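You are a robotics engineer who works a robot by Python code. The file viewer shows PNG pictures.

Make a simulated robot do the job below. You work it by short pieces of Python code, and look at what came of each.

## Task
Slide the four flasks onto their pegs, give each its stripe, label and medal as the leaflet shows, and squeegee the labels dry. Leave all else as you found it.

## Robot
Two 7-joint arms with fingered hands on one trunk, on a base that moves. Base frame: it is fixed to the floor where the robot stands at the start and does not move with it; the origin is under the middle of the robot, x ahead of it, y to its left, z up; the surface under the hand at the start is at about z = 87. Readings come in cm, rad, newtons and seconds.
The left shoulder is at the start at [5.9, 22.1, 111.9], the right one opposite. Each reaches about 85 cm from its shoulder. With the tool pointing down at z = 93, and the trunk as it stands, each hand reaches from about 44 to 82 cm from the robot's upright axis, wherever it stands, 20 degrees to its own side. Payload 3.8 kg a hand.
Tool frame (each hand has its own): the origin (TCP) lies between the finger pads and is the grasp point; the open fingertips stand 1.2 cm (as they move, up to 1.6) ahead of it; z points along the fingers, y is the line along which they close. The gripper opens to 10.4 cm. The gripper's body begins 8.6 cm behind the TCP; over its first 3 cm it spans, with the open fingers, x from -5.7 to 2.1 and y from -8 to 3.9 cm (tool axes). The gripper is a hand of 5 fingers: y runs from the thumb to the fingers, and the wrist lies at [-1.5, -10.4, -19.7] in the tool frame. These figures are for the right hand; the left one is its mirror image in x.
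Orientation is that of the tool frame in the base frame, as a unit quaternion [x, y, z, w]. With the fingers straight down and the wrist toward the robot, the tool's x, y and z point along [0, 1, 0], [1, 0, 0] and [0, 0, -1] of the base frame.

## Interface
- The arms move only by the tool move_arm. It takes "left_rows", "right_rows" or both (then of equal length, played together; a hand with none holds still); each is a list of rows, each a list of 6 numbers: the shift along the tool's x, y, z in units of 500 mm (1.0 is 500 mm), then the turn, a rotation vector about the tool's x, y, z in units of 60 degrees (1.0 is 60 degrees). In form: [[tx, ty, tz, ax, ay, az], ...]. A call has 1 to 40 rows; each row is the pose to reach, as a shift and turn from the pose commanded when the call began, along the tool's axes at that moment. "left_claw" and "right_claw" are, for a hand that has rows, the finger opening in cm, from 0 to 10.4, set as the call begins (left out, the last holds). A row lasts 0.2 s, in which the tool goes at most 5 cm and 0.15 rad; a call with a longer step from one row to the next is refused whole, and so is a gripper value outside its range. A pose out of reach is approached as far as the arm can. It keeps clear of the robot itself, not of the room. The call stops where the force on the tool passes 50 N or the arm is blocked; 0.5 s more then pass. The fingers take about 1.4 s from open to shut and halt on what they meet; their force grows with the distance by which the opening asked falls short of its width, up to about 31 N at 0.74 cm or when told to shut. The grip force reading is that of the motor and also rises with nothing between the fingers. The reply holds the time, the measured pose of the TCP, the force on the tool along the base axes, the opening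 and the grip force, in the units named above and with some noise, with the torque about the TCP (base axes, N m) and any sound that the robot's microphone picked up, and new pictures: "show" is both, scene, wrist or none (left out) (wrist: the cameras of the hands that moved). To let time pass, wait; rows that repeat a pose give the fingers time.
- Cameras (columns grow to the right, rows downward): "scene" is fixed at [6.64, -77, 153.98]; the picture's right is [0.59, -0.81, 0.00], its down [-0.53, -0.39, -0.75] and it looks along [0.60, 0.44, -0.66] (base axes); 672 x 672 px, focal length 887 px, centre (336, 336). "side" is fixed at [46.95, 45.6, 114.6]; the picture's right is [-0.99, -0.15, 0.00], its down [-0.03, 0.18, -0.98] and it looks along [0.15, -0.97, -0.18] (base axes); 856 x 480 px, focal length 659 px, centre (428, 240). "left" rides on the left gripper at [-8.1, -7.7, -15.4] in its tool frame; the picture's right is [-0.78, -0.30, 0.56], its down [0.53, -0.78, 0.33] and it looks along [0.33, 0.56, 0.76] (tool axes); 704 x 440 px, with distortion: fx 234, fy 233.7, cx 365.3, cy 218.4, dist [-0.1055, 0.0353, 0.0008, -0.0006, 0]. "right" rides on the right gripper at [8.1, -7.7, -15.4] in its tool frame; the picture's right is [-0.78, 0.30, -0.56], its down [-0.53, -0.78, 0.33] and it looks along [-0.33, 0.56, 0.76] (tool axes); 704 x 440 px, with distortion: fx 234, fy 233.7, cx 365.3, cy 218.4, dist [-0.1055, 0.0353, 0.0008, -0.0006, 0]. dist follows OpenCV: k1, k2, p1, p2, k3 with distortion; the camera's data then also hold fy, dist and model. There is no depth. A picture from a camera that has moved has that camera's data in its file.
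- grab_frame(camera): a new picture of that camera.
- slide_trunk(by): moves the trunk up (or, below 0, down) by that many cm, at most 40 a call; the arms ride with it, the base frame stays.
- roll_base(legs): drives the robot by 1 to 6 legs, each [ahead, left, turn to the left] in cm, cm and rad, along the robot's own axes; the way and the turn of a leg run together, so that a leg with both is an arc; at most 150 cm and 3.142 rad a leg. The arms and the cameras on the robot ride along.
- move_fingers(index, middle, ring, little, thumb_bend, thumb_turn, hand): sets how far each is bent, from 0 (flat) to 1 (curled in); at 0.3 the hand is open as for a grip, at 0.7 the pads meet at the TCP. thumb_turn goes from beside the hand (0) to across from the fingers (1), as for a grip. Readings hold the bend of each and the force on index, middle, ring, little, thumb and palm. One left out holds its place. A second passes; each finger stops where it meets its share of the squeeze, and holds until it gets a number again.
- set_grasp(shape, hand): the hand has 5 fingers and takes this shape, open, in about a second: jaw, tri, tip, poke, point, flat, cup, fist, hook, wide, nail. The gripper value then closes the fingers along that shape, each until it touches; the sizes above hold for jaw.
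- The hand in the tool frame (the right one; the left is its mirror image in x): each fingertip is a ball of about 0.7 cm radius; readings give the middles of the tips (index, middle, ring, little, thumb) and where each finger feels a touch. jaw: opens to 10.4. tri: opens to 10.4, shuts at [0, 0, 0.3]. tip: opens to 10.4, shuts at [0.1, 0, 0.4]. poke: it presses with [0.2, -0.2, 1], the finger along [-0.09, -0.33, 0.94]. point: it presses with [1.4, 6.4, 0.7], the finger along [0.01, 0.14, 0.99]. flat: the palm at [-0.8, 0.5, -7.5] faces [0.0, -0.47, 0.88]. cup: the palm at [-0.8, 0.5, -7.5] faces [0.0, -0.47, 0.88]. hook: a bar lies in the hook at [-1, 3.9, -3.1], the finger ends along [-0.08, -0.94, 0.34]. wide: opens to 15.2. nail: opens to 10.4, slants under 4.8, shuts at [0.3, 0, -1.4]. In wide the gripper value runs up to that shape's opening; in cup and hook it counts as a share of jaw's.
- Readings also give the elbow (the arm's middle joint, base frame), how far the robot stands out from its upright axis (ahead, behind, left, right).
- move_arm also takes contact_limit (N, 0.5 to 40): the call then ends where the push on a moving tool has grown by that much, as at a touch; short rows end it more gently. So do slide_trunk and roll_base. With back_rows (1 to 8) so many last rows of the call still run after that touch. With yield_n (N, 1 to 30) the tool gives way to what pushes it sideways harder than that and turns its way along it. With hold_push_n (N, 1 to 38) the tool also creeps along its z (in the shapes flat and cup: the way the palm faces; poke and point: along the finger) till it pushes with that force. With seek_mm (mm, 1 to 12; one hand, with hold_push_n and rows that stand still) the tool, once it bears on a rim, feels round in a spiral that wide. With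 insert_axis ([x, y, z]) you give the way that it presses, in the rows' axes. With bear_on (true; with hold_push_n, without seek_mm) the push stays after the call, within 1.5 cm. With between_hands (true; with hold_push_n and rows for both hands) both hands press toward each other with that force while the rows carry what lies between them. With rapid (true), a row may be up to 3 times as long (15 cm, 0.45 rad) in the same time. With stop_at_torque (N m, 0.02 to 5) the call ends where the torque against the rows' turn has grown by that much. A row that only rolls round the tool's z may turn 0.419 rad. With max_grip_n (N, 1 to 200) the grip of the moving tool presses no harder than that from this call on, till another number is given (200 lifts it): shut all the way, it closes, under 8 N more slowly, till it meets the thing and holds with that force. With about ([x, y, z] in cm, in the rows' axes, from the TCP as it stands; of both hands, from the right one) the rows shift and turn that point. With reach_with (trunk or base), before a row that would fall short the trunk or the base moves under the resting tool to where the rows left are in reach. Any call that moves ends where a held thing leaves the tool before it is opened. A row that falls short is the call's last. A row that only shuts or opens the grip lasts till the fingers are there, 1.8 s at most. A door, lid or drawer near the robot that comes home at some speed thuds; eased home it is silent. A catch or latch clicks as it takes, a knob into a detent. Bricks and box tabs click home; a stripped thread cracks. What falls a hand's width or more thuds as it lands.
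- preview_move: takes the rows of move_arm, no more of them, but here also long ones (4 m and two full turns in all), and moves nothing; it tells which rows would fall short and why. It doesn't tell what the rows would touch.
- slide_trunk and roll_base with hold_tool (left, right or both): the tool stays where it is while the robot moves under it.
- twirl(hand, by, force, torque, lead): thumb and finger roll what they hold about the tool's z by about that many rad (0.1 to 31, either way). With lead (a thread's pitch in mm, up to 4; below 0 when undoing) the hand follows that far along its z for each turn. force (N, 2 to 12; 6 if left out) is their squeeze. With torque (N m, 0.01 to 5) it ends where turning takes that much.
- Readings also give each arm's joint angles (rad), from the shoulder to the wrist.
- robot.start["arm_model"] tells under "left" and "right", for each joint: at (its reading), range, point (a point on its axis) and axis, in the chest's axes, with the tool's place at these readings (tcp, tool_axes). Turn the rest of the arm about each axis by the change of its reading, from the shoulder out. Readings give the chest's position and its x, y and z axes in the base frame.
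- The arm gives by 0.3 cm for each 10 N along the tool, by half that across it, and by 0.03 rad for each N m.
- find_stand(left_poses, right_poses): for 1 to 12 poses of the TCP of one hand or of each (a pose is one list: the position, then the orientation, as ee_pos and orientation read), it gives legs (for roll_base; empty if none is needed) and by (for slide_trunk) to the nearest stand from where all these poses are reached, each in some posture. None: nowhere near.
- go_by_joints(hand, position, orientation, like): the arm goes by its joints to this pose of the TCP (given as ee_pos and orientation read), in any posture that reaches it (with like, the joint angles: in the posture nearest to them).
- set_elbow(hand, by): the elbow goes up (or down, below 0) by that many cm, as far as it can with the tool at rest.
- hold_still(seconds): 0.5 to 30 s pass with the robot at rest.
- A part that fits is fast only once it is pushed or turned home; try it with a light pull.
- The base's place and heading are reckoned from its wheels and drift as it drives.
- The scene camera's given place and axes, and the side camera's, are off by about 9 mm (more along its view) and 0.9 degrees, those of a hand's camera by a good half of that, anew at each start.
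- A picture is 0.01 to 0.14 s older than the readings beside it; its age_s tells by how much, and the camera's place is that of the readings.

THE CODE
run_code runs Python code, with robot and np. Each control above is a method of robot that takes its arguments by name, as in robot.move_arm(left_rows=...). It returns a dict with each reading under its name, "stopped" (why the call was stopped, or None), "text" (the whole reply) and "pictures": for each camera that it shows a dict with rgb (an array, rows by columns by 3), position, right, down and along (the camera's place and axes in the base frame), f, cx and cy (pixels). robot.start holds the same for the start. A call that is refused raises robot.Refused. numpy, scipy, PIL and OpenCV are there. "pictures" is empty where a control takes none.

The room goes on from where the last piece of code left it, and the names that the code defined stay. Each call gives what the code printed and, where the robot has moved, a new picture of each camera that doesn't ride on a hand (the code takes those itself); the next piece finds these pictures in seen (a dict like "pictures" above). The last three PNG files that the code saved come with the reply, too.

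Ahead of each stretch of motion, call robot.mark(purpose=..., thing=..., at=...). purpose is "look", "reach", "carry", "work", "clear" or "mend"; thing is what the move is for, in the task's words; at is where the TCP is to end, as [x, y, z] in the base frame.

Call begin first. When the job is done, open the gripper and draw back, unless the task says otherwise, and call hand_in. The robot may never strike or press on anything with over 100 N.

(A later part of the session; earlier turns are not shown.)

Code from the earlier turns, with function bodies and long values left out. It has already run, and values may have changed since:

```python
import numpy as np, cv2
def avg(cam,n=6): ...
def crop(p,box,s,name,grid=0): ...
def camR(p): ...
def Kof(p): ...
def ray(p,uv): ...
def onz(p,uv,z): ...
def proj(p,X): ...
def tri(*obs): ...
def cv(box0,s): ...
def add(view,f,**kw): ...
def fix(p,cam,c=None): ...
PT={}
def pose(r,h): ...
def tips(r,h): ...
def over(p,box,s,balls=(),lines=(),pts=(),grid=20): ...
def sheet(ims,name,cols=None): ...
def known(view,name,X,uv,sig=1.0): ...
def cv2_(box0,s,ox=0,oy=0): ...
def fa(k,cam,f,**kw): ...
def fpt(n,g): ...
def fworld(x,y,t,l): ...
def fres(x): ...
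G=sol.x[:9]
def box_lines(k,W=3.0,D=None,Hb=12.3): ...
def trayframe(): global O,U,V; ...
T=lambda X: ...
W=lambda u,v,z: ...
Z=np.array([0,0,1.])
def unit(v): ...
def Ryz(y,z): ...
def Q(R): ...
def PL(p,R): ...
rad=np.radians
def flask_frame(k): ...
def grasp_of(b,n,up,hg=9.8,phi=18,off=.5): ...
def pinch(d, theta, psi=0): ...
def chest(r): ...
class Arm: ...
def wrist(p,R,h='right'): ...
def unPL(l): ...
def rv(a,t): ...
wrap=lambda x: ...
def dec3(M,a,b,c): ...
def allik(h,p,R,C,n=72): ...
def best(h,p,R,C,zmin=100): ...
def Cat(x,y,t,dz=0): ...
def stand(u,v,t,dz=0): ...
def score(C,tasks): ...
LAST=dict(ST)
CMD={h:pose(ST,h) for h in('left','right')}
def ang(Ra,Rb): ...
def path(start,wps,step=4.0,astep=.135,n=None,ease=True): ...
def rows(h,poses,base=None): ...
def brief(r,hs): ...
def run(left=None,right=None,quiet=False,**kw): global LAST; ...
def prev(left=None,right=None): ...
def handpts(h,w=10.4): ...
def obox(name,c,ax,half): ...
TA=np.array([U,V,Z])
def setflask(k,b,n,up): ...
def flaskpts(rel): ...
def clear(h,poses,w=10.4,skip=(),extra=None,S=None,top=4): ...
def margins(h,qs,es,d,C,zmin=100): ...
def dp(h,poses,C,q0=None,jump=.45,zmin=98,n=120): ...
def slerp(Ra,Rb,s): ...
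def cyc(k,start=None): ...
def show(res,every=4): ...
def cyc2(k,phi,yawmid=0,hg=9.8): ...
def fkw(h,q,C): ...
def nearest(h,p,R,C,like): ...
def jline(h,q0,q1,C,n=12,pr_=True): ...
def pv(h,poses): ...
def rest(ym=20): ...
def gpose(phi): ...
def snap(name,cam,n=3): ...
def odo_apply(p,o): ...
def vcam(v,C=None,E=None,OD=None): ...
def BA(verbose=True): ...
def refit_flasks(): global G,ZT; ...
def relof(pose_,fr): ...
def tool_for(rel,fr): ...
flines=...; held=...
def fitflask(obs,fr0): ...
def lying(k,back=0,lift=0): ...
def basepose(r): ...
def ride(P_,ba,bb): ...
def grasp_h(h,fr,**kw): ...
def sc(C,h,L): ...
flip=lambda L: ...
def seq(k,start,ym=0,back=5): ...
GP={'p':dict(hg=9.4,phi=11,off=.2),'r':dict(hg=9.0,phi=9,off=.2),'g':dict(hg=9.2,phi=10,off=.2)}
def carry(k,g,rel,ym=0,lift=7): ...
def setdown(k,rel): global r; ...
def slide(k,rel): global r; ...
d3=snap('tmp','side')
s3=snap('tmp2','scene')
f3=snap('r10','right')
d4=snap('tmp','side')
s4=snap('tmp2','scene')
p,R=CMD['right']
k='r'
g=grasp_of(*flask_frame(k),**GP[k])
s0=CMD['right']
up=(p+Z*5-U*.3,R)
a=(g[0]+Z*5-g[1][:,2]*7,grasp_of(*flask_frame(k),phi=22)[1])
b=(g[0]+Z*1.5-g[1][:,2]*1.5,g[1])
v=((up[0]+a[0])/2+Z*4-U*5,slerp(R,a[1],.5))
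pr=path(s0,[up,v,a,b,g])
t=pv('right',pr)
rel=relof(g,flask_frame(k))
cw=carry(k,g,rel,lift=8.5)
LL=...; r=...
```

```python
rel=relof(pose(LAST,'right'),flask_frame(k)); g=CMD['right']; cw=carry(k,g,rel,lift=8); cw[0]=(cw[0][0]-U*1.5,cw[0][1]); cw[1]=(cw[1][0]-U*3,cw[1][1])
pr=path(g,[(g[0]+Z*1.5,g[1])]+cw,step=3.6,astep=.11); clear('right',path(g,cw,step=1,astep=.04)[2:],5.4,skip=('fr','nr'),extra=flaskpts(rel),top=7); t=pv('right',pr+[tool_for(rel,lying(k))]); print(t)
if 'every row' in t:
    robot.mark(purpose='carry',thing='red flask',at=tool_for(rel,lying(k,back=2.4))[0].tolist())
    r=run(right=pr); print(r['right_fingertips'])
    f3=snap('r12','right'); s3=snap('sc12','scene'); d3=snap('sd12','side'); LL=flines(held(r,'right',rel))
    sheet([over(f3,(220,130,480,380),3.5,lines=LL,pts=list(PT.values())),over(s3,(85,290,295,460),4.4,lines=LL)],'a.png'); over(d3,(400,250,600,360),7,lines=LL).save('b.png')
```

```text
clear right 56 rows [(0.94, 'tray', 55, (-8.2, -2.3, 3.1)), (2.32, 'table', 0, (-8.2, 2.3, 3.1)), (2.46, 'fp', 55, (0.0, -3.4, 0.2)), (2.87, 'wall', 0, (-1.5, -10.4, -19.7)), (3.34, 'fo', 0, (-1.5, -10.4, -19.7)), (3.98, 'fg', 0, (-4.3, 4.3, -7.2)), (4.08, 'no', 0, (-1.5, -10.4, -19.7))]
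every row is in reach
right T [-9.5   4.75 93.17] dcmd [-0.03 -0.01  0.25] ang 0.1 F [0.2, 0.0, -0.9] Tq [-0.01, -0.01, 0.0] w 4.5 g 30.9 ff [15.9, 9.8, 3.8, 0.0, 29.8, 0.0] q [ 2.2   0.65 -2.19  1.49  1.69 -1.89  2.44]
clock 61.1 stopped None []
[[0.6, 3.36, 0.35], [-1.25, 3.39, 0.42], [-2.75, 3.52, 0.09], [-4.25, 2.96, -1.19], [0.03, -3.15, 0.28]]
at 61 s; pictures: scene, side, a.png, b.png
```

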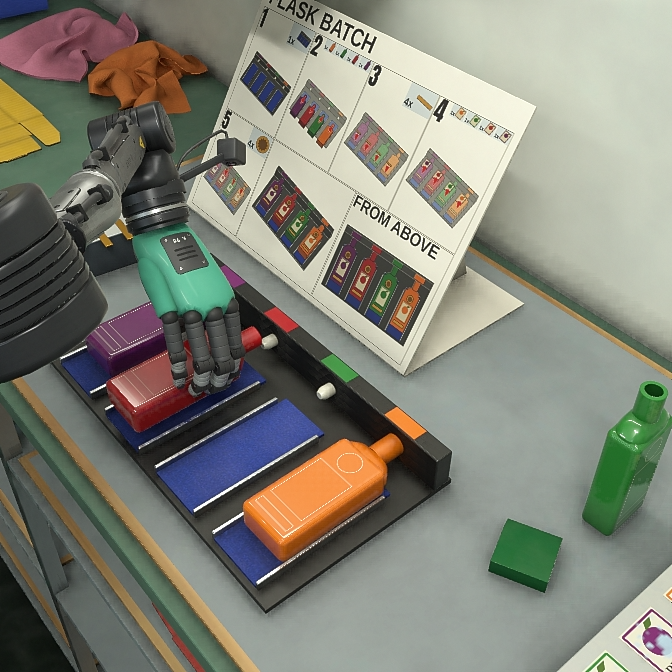

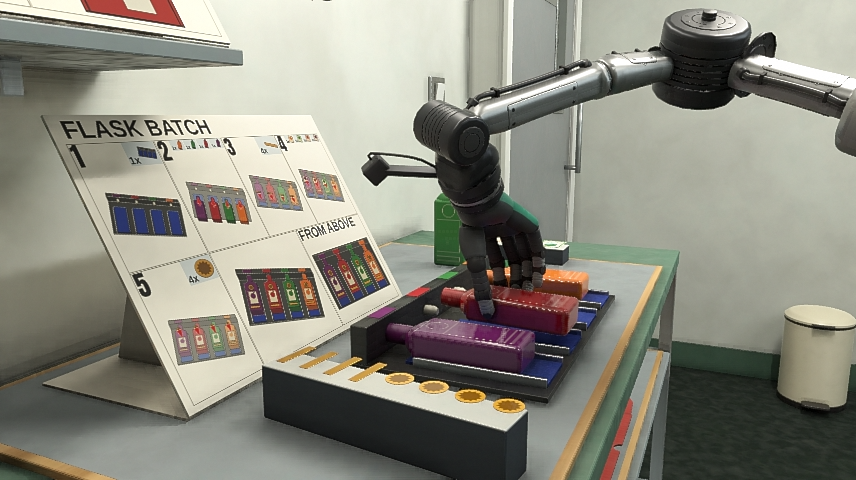

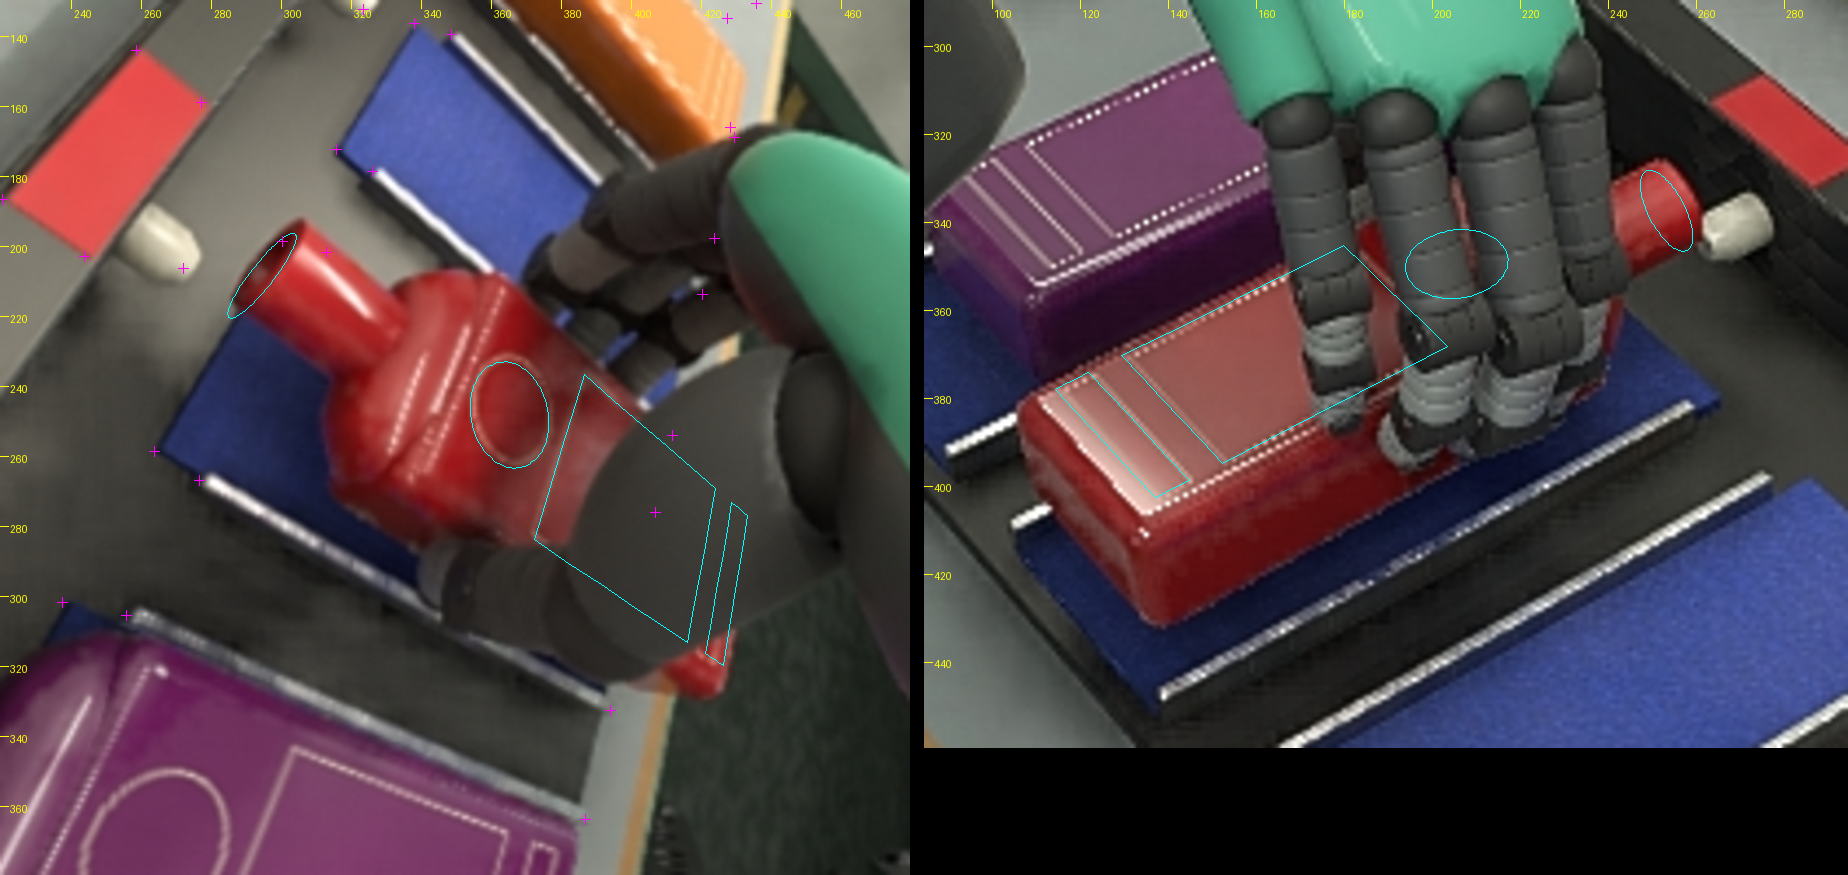

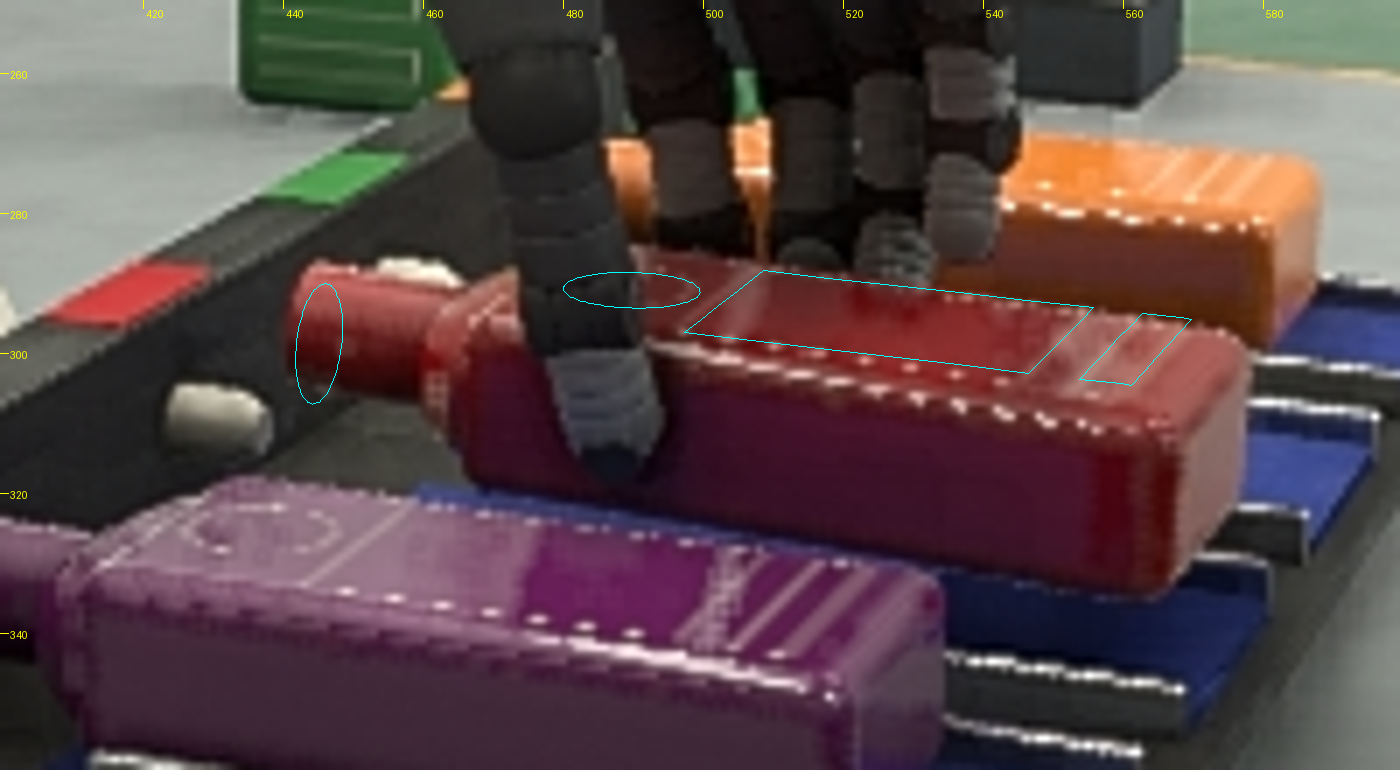

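```python
fC=cv2_((85,290),4.4,924); fD=cv((400,250),7); fE=cv((220,130),3.5)
obs=[(vcam('sc12'),n,fC(*v)) for n,v in dict(BL=(1130,361),BR=(1228,465),sTL=(1092,376),sTR=(1193,483),mouth=(1673,201)).items()]+[(vcam('sd12'),'mouth',fD(310,328)),(vcam('sd12'),'sBL',fD(1126,397)),(vcam('sd12'),'BL',fD(1020,385))]
fr=fitflask(obs,held(LAST,'right',rel)); print(T(fr[0]),fr[1]@TA.T,fr[2]@TA.T,T(fr[0]+fr[2]*G[1])); print(T(held(LAST,'right',rel)[0]))
rel=relof(pose(LAST,'right'),fr)
setdown(k,rel)
d3=snap('tmp','side'); f3=snap('r13','right'); LL=flines(held(r,'right',rel))
sheet([over(f3,(220,130,480,380),3,lines=LL,pts=list(PT.values())),over(d3,(400,260,530,360),7,lines=LL)],'a.png')
```

```text
fit res [-0.6 -0.3 -0.1 -0.   0.7  0.2  0.3 -0.  -0.2  0.   0.3  0.  -0.3  0.3  0.2 -0.2]
[-18.47   4.73  92.24] [-0.03  0.01  1.  ] [ 1.   -0.01  0.03] [-2.7   4.67 92.75]
[-18.63   4.74  92.48]
right T [-9.32  4.74 92.08] dcmd [ 0.17 -0.1   0.11] ang 0.22 F [-0.6, 0.0, -2.2] Tq [0.02, -0.04, 0.0] w 4.5 g 31.2 ff [15.9, 9.9, 3.8, 0.0, 29.7, 0.1] q [ 2.17  0.65 -2.19  1.46  1.7  -1.89  2.42]
clock 61.6 stopped None []
right T [-9.34  4.82 91.34] dcmd [-0.03  0.04  0.17] ang 0.22 F [-0.4, -0.2, -1.5] Tq [-0.01, -0.04, -0.03] w 4.5 g 31.7 ff [16.1, 9.8, 3.8, 0.1, 29.6, 0.0] q [ 2.16  0.64 -2.19  1.46  1.7  -1.87  2.42]
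clock 62.8 stopped None []
bottom [-18.34   4.8   90.71] mouth [-2.56  4.76 90.68]
at 63 s; pictures: scene, side, a.png
```

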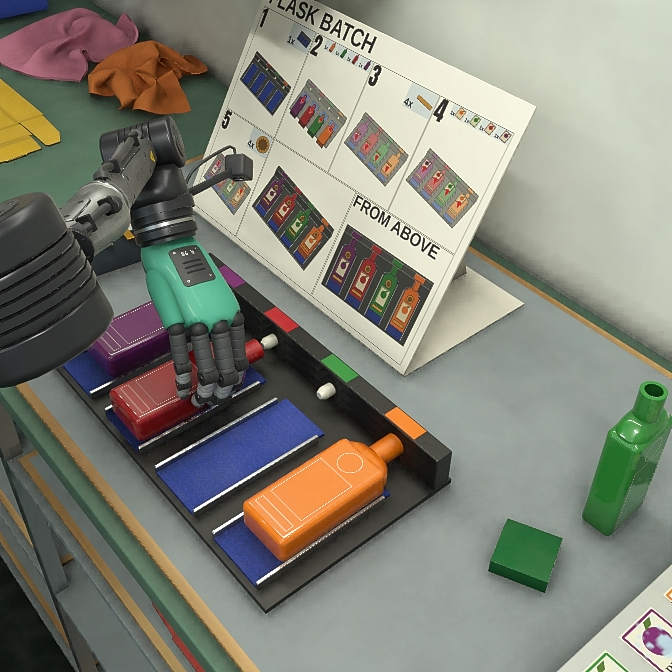

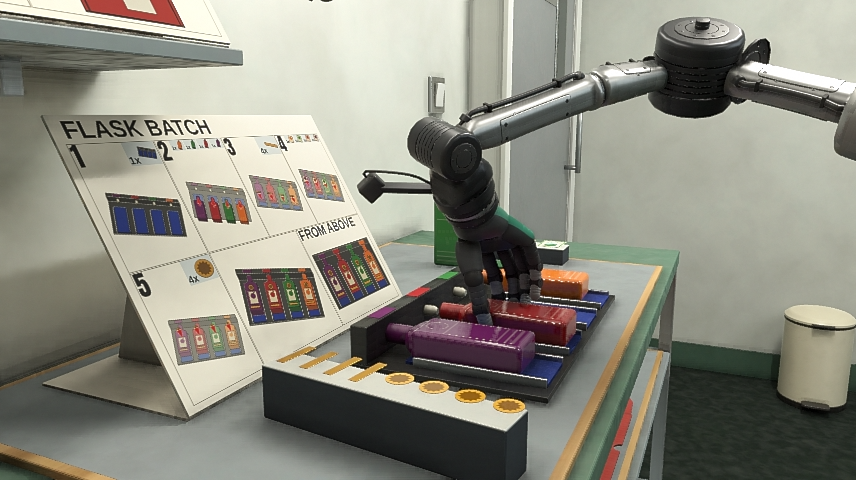

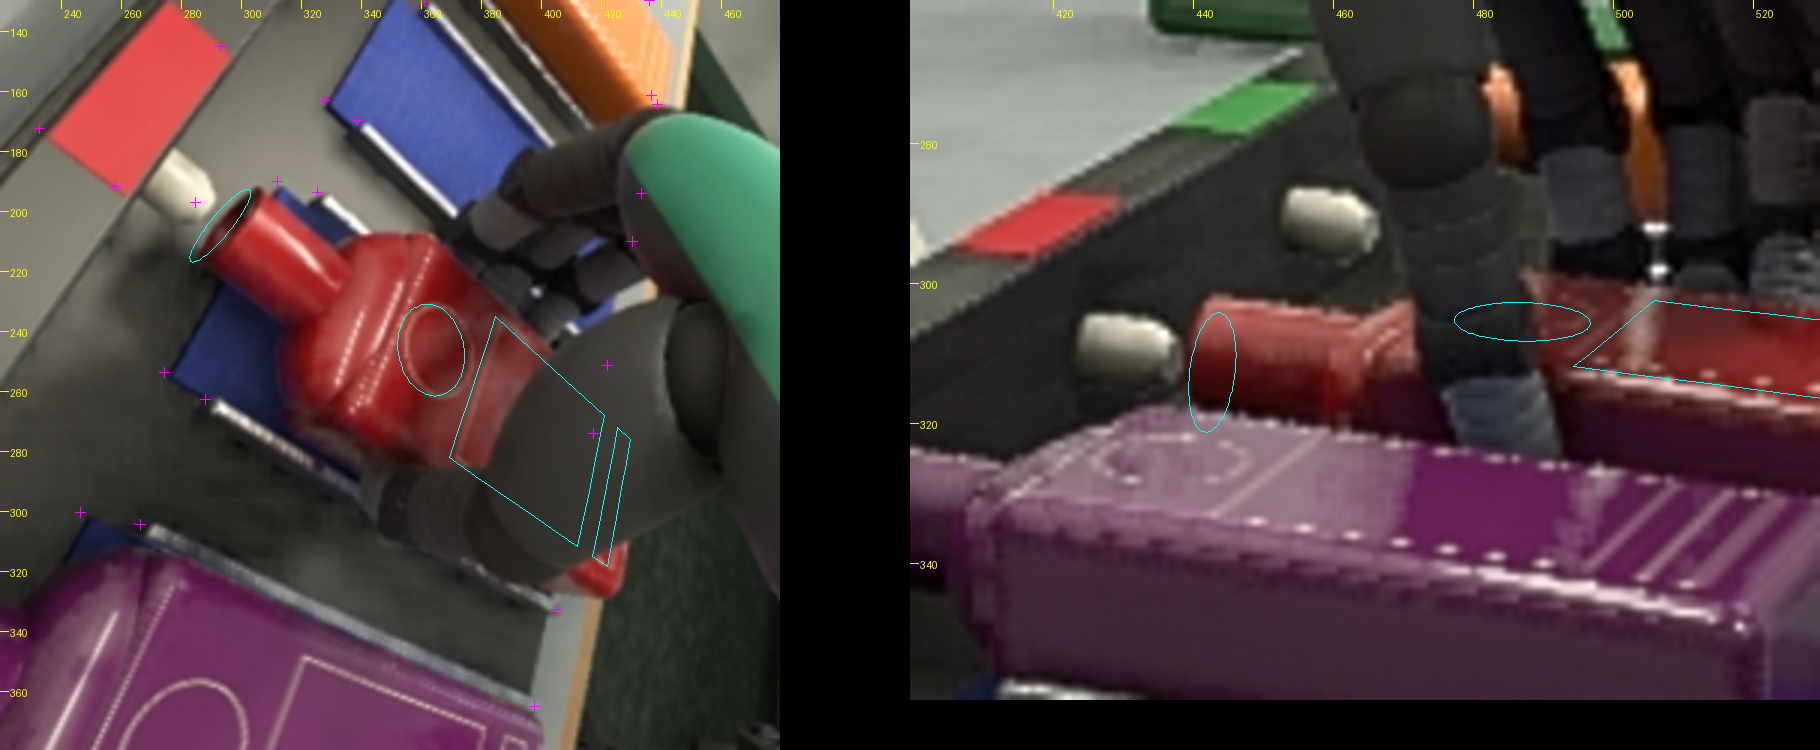

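```python
p,R=CMD['right']; a=(p+U*.55-Z*.07,R); b=(a[0]+U*2.25,R)
robot.mark(purpose='work',thing='red flask onto its peg',at=b[0].tolist())
r=run(right=path(CMD['right'],[a,b],step=.45,ease=False),contact_limit=8)
fr=held(LAST,'right',rel); print('bottom',T(fr[0]),'mouth',T(fr[0]+fr[2]*G[1]))
d4=snap('tmp','side'); s4=snap('tmp2','scene'); LL=flines(lying(k))
sheet([over(d4,(400,260,600,360),4.5,lines=LL),over(s4,(85,300,295,460),4.3,lines=LL)],'a.png',2)
```

```text
(resynced right )
right T [-7.01  4.85 91.28] dcmd [0. 0. 0.] ang 0.0 F [-3.0, 0.6, 0.6] Tq [-0.03, -0.03, -0.07] w 4.51 g 31.2 ff [15.8, 10.8, 4.1, 0.1, 30.7, 0.0] q [ 2.12  0.59 -2.18  1.32  1.68 -1.87  2.34]
clock 65.0 stopped stopped in row 7 (right hand): the force on the tool changed by as much as was asked; the commanded pose now lies on the row's line, as far along as the tool got []
bottom [-16.     4.82  90.65] mouth [-0.23  4.78 90.62]
at 65 s; pictures: scene, side, a.png
```

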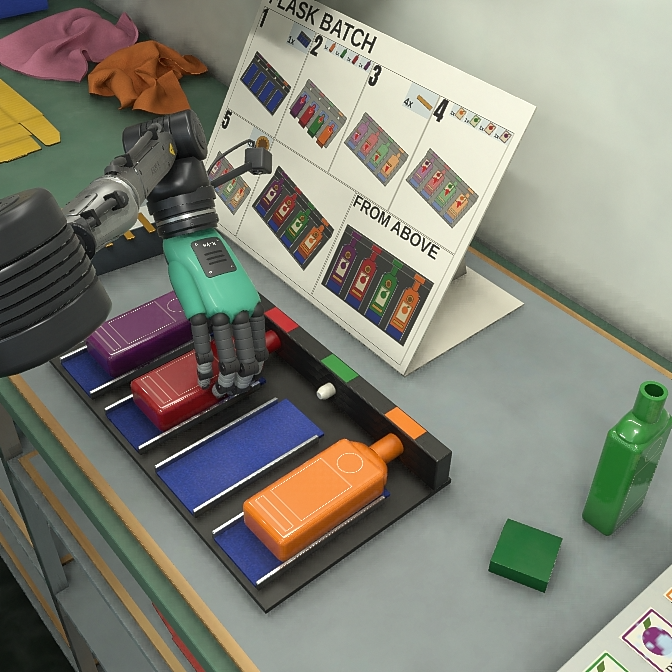

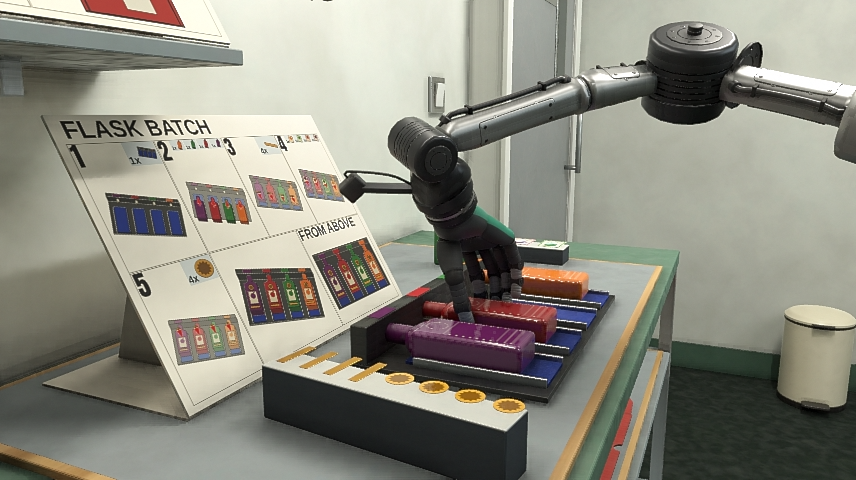

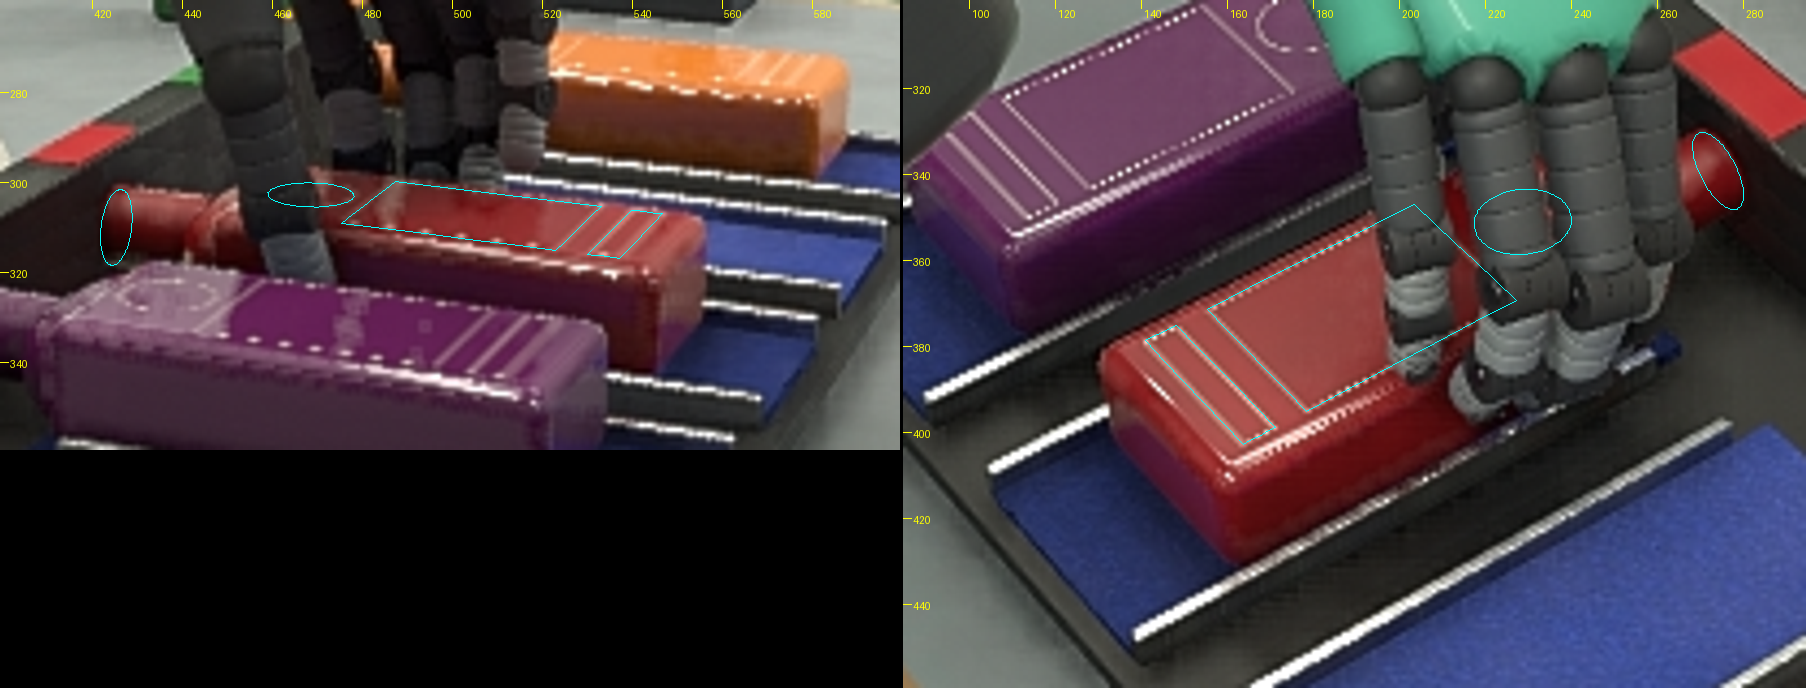

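```python
p,R=CMD['right']; setflask('r',*lying('r'))
GP['g']=dict(hg=9.3,phi=10,off=.75)
b0=basepose(LAST); tb=W(-54.7,-16.5,0); b1=np.array([tb[0],tb[1],np.arctan2(U[1],U[0])+rad(19)]); print(b0,b1)
wr=(W(10,-43,109),grasp_h('right',flask_frame('g'),hg=9.7,phi=30)[1]); wr0=ride(wr,b1,b0)
up=(p+Z*6-U*.3,R); pr=path(CMD['right'],[up,wr0]); clear('right',pr[1:],7.6); t=pv('right',pr); print(t)
clear('right',[ride(wr0,b0,b0+s*(b1-b0)) for s in np.linspace(0,1,20)]); clear('left',[ride(CMD['left'],b0,b0+s*(b1-b0)) for s in np.linspace(0,1,20)])
# the rest of the green cycle, previewed as the arm will stand after the drive
k='g'; g=grasp_of(*flask_frame(k),**GP[k]); rel=relof(g,flask_frame(k)); cw=carry(k,g,rel,lift=8)
print(pv('right',[up,wr0]+[ride(x,b1,b0) for x in [(g[0]+Z*2-g[1][:,2]*3,g[1]),g]+cw+[tool_for(rel,lying(k))]]))
```

```text
[-0.06 -0.38  0.  ] [  2.15 -38.74   0.07]
clear right 17 rows [(4.04, 'fr', 0, (0.6, 4.5, 0.3)), (4.4, 'fp', 0, (0.0, -4.5, 0.2)), (5.97, 'nr', 0, (0.6, 4.5, 0.3)), (6.44, 'tray', 0, (0.6, 4.5, 0.3))]
every row is in reach
clear right 20 rows [(1.88, 'ng', 10, (-4.3, 5.9, -1.9)), (5.18, 'fg', 10, (-4.3, 5.9, -1.9)), (12.49, 'wall', 0, (-4.3, 5.9, -1.9)), (13.84, 'no', 0, (-4.3, 5.9, -1.9))]
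clear left 20 rows [(22.77, 'leaflet', 19, (-0.6, 5.9, 0.3)), (27.86, 'wall', 19, (1.1, 5.9, 0.4)), (27.95, 'disp', 7, (1.1, 5.9, 0.4)), (28.57, 'fp', 15, (1.1, 5.9, 0.4))]
right hand would fall short: row 3, 4, 5, 7 (row 3: joint 3, 5 at its end (1 is at the shoulder); short by 3.6 cm and 0.105 rad; another posture of the arm reaches the last pose; with reach_with the robot looks for a place from which the rows are in reach)
at 65 s; pictures: scene, side
```

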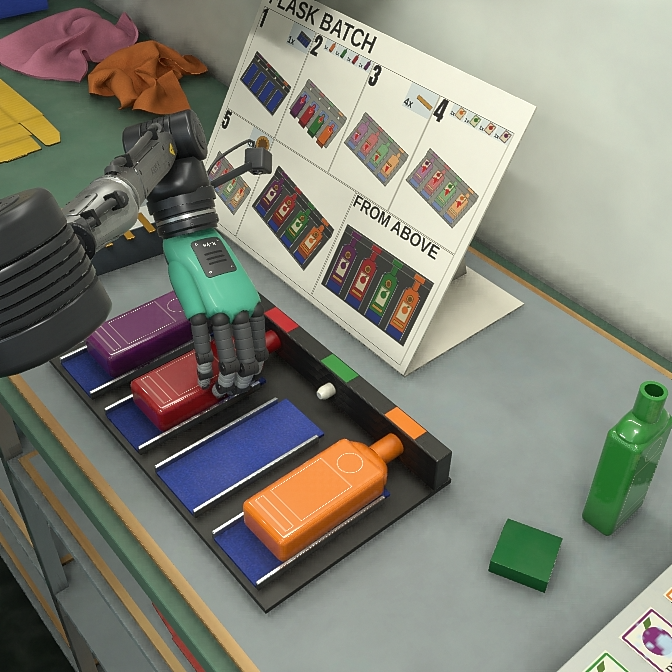

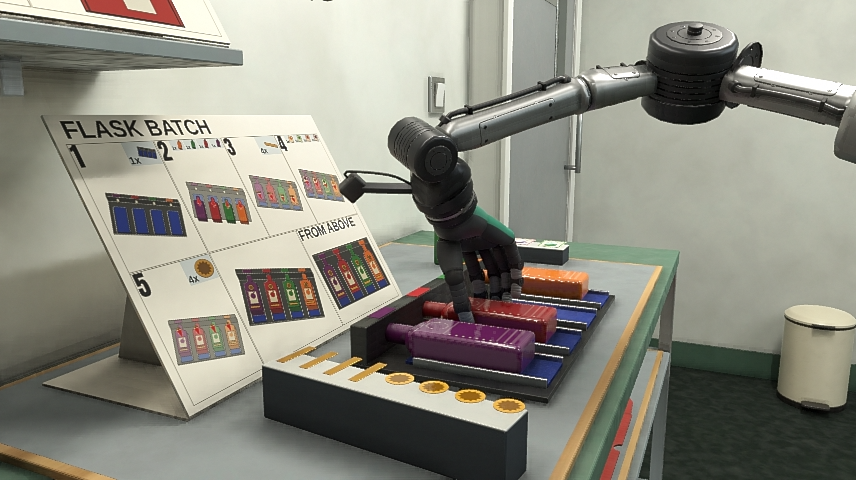

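```python
CB=Cat(*b1)
for nm,P_ in [('wait',wr),('grasp',g)]:
    qs,es,d=allik('right',*P_,CB,24); m,ew=margins('right',qs,es,d,CB,90); print(nm)
    for q,e,mm in zip(qs,ew,m):
        if q[4]>0.5 and mm>-.5: print('  ',q,e,round(mm,2))
for phi in (10,16):
 for wz,wphi,mid in [(110,30,None),(110,10,None),(110,30,(-12,-5,104)),(110,10,(-15,-8,104)),(110,10,(-20,-12,102))]:
    gg=grasp_of(*flask_frame(k),hg=9.3,phi=phi,off=.75); rel=relof(gg,flask_frame(k)); cw=carry(k,gg,rel,lift=8)
    w_=(W(10,-43,wz),grasp_h('right',flask_frame('g'),hg=9.7,phi=wphi)[1]); w0=ride(w_,b1,b0)
    L=[up]+([] if mid is None else [(W(*mid),slerp(R,w0[1],.5))])+[w0]+[ride(x,b1,b0) for x in [(gg[0]+Z*2-gg[1][:,2]*3,gg[1]),gg]+cw+[tool_for(rel,lying(k))]]
    print(phi,wz,wphi,mid,pv('right',L)[:140])
```

```text
wait
   [-0.11  2.45 -0.62  1.48  0.97  1.06  2.41] [ 19.1  -79.68 131.89] 0.11
   [ 0.03  2.3  -0.53  1.48  0.69  0.93  2.54] [ 16.14 -82.83 129.68] 0.27
   [ 0.63  1.8  -0.51  1.48  2.81 -0.84  0.03] [ 11.48 -89.1  117.78] 0.05
   [ 1.52  1.67 -1.21  1.48  2.49 -0.92  0.22] [ 11.69 -89.66 112.96] 0.38
   [2.59 0.3  2.17 1.48 1.63 1.53 2.27] [ 29.48 -69.96 131.23] 0.38
   [2.75 0.41 2.3  1.48 1.42 1.36 2.28] [ 26.   -73.02 132.69] 0.22
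   [2.89 0.54 2.42 1.48 1.21 1.2  2.32] [ 22.46 -76.34 132.92] 0.07
   [2.07 0.09 1.71 1.48 2.28 1.99 2.45] [ 37.25 -64.24 120.76] 0.02
   [2.25 0.13 1.87 1.48 2.04 1.85 2.36] [ 35.3  -65.41 125.05] 0.16
   [2.43 0.2  2.03 1.48 1.83 1.7  2.29] [ 32.65 -67.37 128.62] 0.31
   [-0.13  1.4   0.63  1.48  2.21 -1.04  0.36] [ 12.8  -89.34 108.24] 0.66
   [ 0.26  1.24  0.44  1.48  1.96 -1.18  0.45] [ 14.75 -88.16 103.96] 0.82
   [ 0.46  1.07  0.44  1.48  1.75 -1.34  0.5 ] [ 17.41 -86.2  100.39] 0.66
   [ 0.61  0.91  0.5   1.48  1.54 -1.51  0.51] [ 20.58 -83.61  97.78] 0.5
   [ 0.75  0.75  0.58  1.48  1.34 -1.67  0.49] [ 24.05 -80.55  96.31] 0.33
   [ 0.89  0.6   0.68  1.48  1.13 -1.83  0.43] [ 27.59 -77.23  96.08] 0.18
   [ 1.03  0.46  0.79  1.48  0.89 -1.97  0.34] [ 30.96 -73.89  97.11] 0.04
grasp
   [-0.67  2.5  -0.37  1.56  1.62  1.25  2.04] [ 29.54 -77.46 124.97] 0.07
   [-0.59  2.31 -0.24  1.56  1.42  1.08  2.04] [ 26.38 -81.3  123.8 ] 0.25
   [-0.54  2.12 -0.11  1.56  1.2   0.91  2.1 ] [ 23.22 -84.56 121.44] 0.44
   [-0.53  1.93  0.06  1.56  0.93  0.76  2.21] [ 20.3  -87.01 118.03] 0.63
   [-0.69  1.74  0.39  1.56  0.58  0.64  2.41] [ 17.81 -88.5  113.82] 0.46
   [2.26 0.3  2.51 1.56 2.01 1.59 2.12] [ 35.08 -69.09 123.46] 0.05
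   [ 1.82 -0.07  2.02  1.56  2.68  1.96  2.48] [ 38.82 -59.02 113.  ] 0.05
   [1.99 0.03 2.2  1.56 2.43 1.86 2.33] [ 38.34 -61.71 117.33] 0.15
   [2.14 0.16 2.37 1.56 2.21 1.73 2.21] [ 37.07 -65.14 120.9 ] 0.2
   [ 0.23  1.31 -0.19  1.56  2.83 -0.59 -0.13] [ 14.75 -88.21 104.15] 0.04
   [ 0.19  1.12  0.03  1.56  2.42 -0.68  0.13] [ 14.4  -86.47  99.36] 0.44
   [ 0.22  0.93  0.17  1.56  2.11 -0.81  0.29] [ 14.87 -83.79  95.03] 0.5
   [ 0.29  0.74  0.3   1.56  1.85 -0.97  0.38] [ 16.15 -80.35  91.46] 0.15
   [ 0.38  0.56  0.42  1.56  1.64 -1.14  0.41] [ 18.13 -76.4   88.89] -0.11
   [ 0.48  0.39  0.55  1.56  1.45 -1.31  0.41] [ 20.7 -72.2  87.5] -0.25
   [ 0.6   0.23  0.69  1.56  1.26 -1.48  0.37] [ 23.67 -68.04  87.39] -0.26
   [ 0.73  0.09  0.85  1.56  1.06 -1.64  0.3 ] [ 26.84 -64.19  88.55] -0.14
   [ 0.89 -0.02  1.02  1.56  0.85 -1.79  0.2 ] [ 29.99 -60.93  90.92] 0.09
   [ 1.06 -0.11  1.21  1.56  0.62 -1.9   0.07] [ 32.91 -58.48  94.32] 0.11
10 110 30 None right hand would fall short: row 3, 4, 5, 7 (row 3: joint 3, 5 at its end (1 is at the shoulder); short by 3.7 cm and 0.105 rad; another pos
10 110 10 None right hand would fall short: row 3, 4, 5, 7 (row 3: joint 3, 5 at its end (1 is at the shoulder); short by 7.5 cm and 0.0 rad; another postu
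10 110 30 (-12, -5, 104) right hand would fall short: row 4, 5, 6, 8 (row 4: joint 3, 5 at its end (1 is at the shoulder); short by 3.7 cm and 0.105 rad; another pos
10 110 10 (-15, -8, 104) right hand would fall short: row 4, 5, 6, 8 (row 4: joint 3, 5 at its end (1 is at the shoulder); short by 7.5 cm and 0.0 rad; another postu
10 110 10 (-20, -12, 102) right hand would fall short: row 4, 5, 6, 8 (row 4: joint 3, 5 at its end (1 is at the shoulder); short by 7.5 cm and 0.0 rad; another postu
16 110 30 None right hand would fall short: row 3, 4, 5 (row 3: joint 3, 5 at its end (1 is at the shoulder); short by 1.9 cm and 0.035 rad; another postur
16 110 10 None right hand would fall short: row 3, 4, 5 (row 3: joint 3, 5 at its end (1 is at the shoulder); short by 4.4 cm and 0.035 rad; another postur
16 110 30 (-12, -5, 104) right hand would fall short: row 4, 5, 6 (row 4: joint 3, 5 at its end (1 is at the shoulder); short by 2.0 cm and 0.035 rad; another postur
16 110 10 (-15, -8, 104) right hand would fall short: row 4, 5, 6 (row 4: joint 3, 5 at its end (1 is at the shoulder); short by 4.4 cm and 0.035 rad; another postur
16 110 10 (-20, -12, 102) right hand would fall short: row 4, 5, 6 (row 4: joint 3, 5 at its end (1 is at the shoulder); short by 4.4 cm and 0.035 rad; another postur
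at 65 s; pictures: scene, side
```

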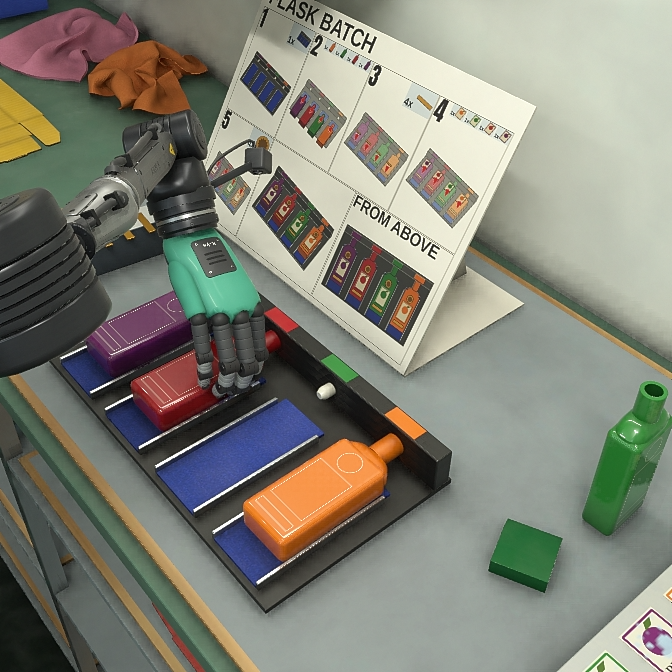

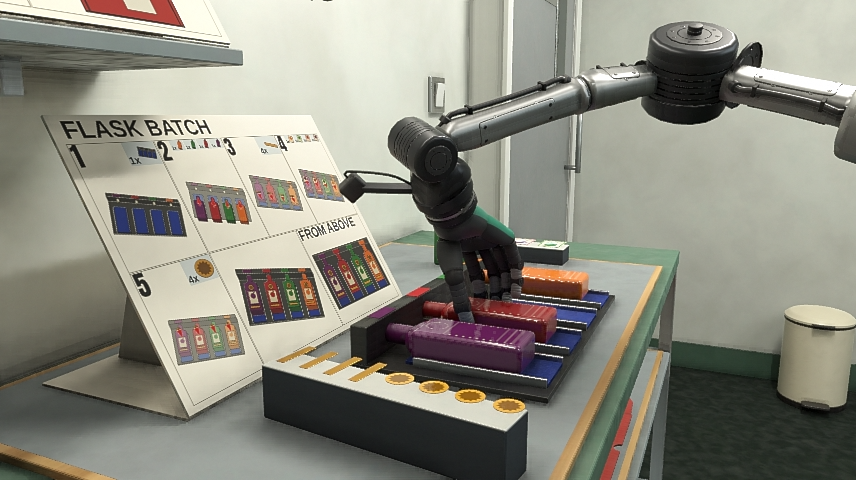

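```python
def Rh(yaw,phi):
    d=rv(Z,rad(yaw))[0]@U; return grasp_of(np.zeros(3),-d,Z,phi=phi)[1]
ok=[]
for phi in (10,14):
 gg=grasp_of(*flask_frame(k),hg=9.3,phi=phi,off=.75); rel=relof(gg,flask_frame(k)); cw=carry(k,gg,rel,lift=8)
 for yaw,ph,pos in [(0,30,(-5,-5,106)),(0,15,(0,-10,108)),(30,15,(0,-10,108)),(30,30,(-2,-8,108)),(50,15,(0,-10,108)),(20,10,(-5,-10,108))]:
    w_=(W(10,-43,110),grasp_h('right',flask_frame('g'),hg=9.7,phi=20)[1]); w0=ride(w_,b1,b0)
    L=[up,(W(*pos),Rh(yaw,ph)),w0]+[ride(x,b1,b0) for x in [(gg[0]+Z*2-gg[1][:,2]*3,gg[1]),gg]+cw+[tool_for(rel,lying(k))]]
    print(phi,yaw,ph,pos,pv('right',L)[:140])
```

```text
10 0 30 (-5, -5, 106) right hand would fall short: row 4, 5, 6, 8 (row 4: joint 3, 5 at its end (1 is at the shoulder); short by 5.1 cm and 0.087 rad; another pos
10 0 15 (0, -10, 108) right hand would fall short: row 4, 5, 6, 8 (row 4: joint 3, 5 at its end (1 is at the shoulder); short by 5.1 cm and 0.087 rad; another pos
10 30 15 (0, -10, 108) right hand would fall short: row 4, 5, 6, 8 (row 4: joint 3, 5 at its end (1 is at the shoulder); short by 5.0 cm and 0.087 rad; another pos
10 30 30 (-2, -8, 108) right hand would fall short: row 4, 5, 6, 8 (row 4: joint 3, 5 at its end (1 is at the shoulder); short by 5.3 cm and 0.087 rad; another pos
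10 50 15 (0, -10, 108) right hand would fall short: row 4, 5, 6, 8 (row 4: joint 3, 5 at its end (1 is at the shoulder); short by 5.2 cm and 0.087 rad; another pos
10 20 10 (-5, -10, 108) right hand would fall short: row 4, 5, 6, 8 (row 4: joint 3, 5 at its end (1 is at the shoulder); short by 5.1 cm and 0.087 rad; another pos
14 0 30 (-5, -5, 106) right hand would fall short: row 4, 5, 6 (row 4: joint 3, 5 at its end (1 is at the shoulder); short by 3.7 cm and 0.035 rad; another postur
14 0 15 (0, -10, 108) right hand would fall short: row 4, 5, 6 (row 4: joint 3, 5 at its end (1 is at the shoulder); short by 3.8 cm and 0.035 rad; another postur
14 30 15 (0, -10, 108) right hand would fall short: row 4, 5, 6 (row 4: joint 3, 5 at its end (1 is at the shoulder); short by 3.7 cm and 0.035 rad; another postur
14 30 30 (-2, -8, 108) right hand would fall short: row 4, 5, 6 (row 4: joint 3, 5 at its end (1 is at the shoulder); short by 3.9 cm and 0.035 rad; another postur
14 50 15 (0, -10, 108) right hand would fall short: row 4, 5, 6 (row 4: joint 3, 5 at its end (1 is at the shoulder); short by 3.9 cm and 0.035 rad; another postur
14 20 10 (-5, -10, 108) right hand would fall short: row 4, 5, 6 (row 4: joint 3, 5 at its end (1 is at the shoulder); short by 3.7 cm and 0.035 rad; another postur
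at 65 s; pictures: scene, side
```

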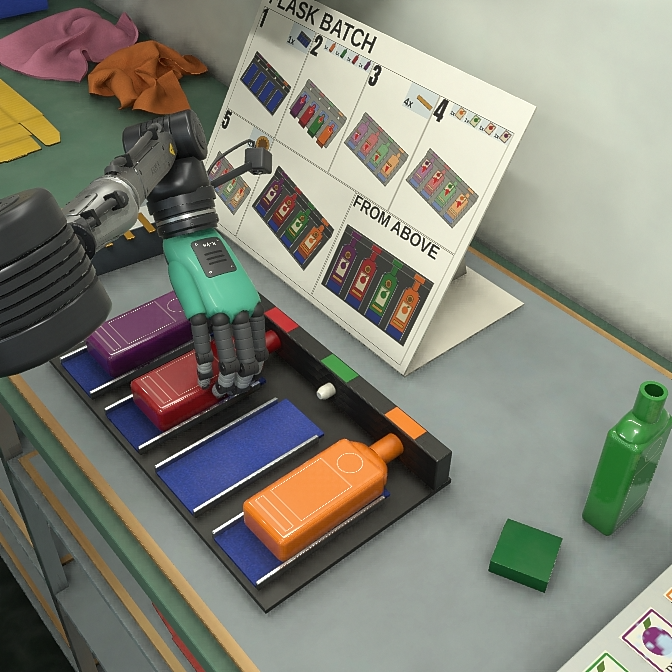

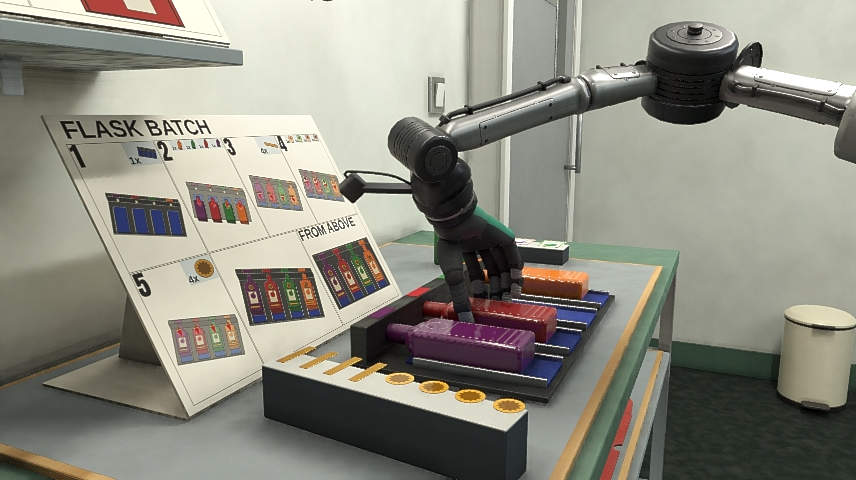

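```python
w_=(W(14,-40,111),Rh(80,25)); w0=ride(w_,b1,b0); print(T(w0[0]))
qs,es,d=allik('right',*w_,CB,36); m,ew=margins('right',qs,es,d,CB,90)
for q,e,mm in sorted(zip(qs,ew,m),key=lambda x:-x[1][2]):
    if q[4]>0.5 and q[5]<0 and mm>-.1: print('  ',q,e,round(mm,2))
pr=path(CMD['right'],[up,w0]); clear('right',pr[1:],7.6); t=pv('right',pr); print(t)
clear('right',[ride(w0,b0,b0+s*(b1-b0)) for s in np.linspace(0,1,20)])
```

```text
[  0.22  -7.82 111.  ]
   [ 0.51  1.8  -0.37  1.59  2.69 -0.53  0.32] [ 12.16 -88.96 118.2 ] 0.18
   [ 0.87  1.68 -0.61  1.59  2.4  -0.6   0.5 ] [ 12.28 -89.49 114.76] 0.46
   [ 2.41  1.64 -2.03  1.59  2.17 -0.69  0.63] [ 12.8  -89.56 111.31] 0.53
   [-0.73  1.5   1.11  1.59  2.17 -0.69  0.63] [ 12.8  -89.56 111.31] 0.42
   [ 0.06  1.4   0.44  1.59  1.98 -0.79  0.71] [ 13.7  -89.18 107.97] 0.88
   [ 0.28  1.28  0.34  1.59  1.82 -0.9   0.76] [ 14.97 -88.36 104.84] 0.92
   [ 0.41  1.16  0.34  1.59  1.67 -1.02  0.79] [ 16.55 -87.11 102.  ] 0.92
   [ 0.5   1.03  0.37  1.59  1.54 -1.13  0.79] [ 18.41 -85.48  99.54] 0.87
   [ 0.59  0.91  0.41  1.59  1.42 -1.25  0.78] [ 20.48 -83.51  97.55] 0.75
   [ 1.12  0.26  0.82  1.59  0.62 -1.84  0.43] [ 33.71 -68.55  97.46] 0.16
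   [ 0.68  0.79  0.46  1.59  1.3  -1.37  0.76] [ 22.7  -81.28  96.07] 0.61
   [ 1.02  0.36  0.74  1.59  0.77 -1.77  0.52] [ 31.75 -71.04  96.01] 0.24
   [ 0.76  0.68  0.52  1.59  1.17 -1.48  0.72] [ 25.01 -78.84  95.17] 0.52
   [ 0.93  0.46  0.66  1.59  0.91 -1.68  0.6 ] [ 29.61 -73.64  95.13] 0.33
   [ 0.84  0.56  0.59  1.59  1.05 -1.58  0.66] [ 27.34 -76.26  94.85] 0.42
clear right 17 rows [(3.83, 'fr', 0, (0.6, 4.5, 0.3)), (4.2, 'fp', 0, (0.0, -4.5, 0.2)), (5.81, 'nr', 0, (0.6, 4.5, 0.3)), (6.22, 'tray', 0, (0.6, 4.5, 0.3))]
every row is in reach
clear right 20 rows [(3.49, 'ng', 10, (-4.3, 5.9, -1.9)), (6.86, 'fg', 11, (-4.3, 5.9, -1.9)), (12.09, 'leaflet', 0, (-2.8, 5.9, 0.0)), (14.57, 'wall', 0, (-4.3, 5.9, -1.9))]
at 65 s; pictures: scene, side
```

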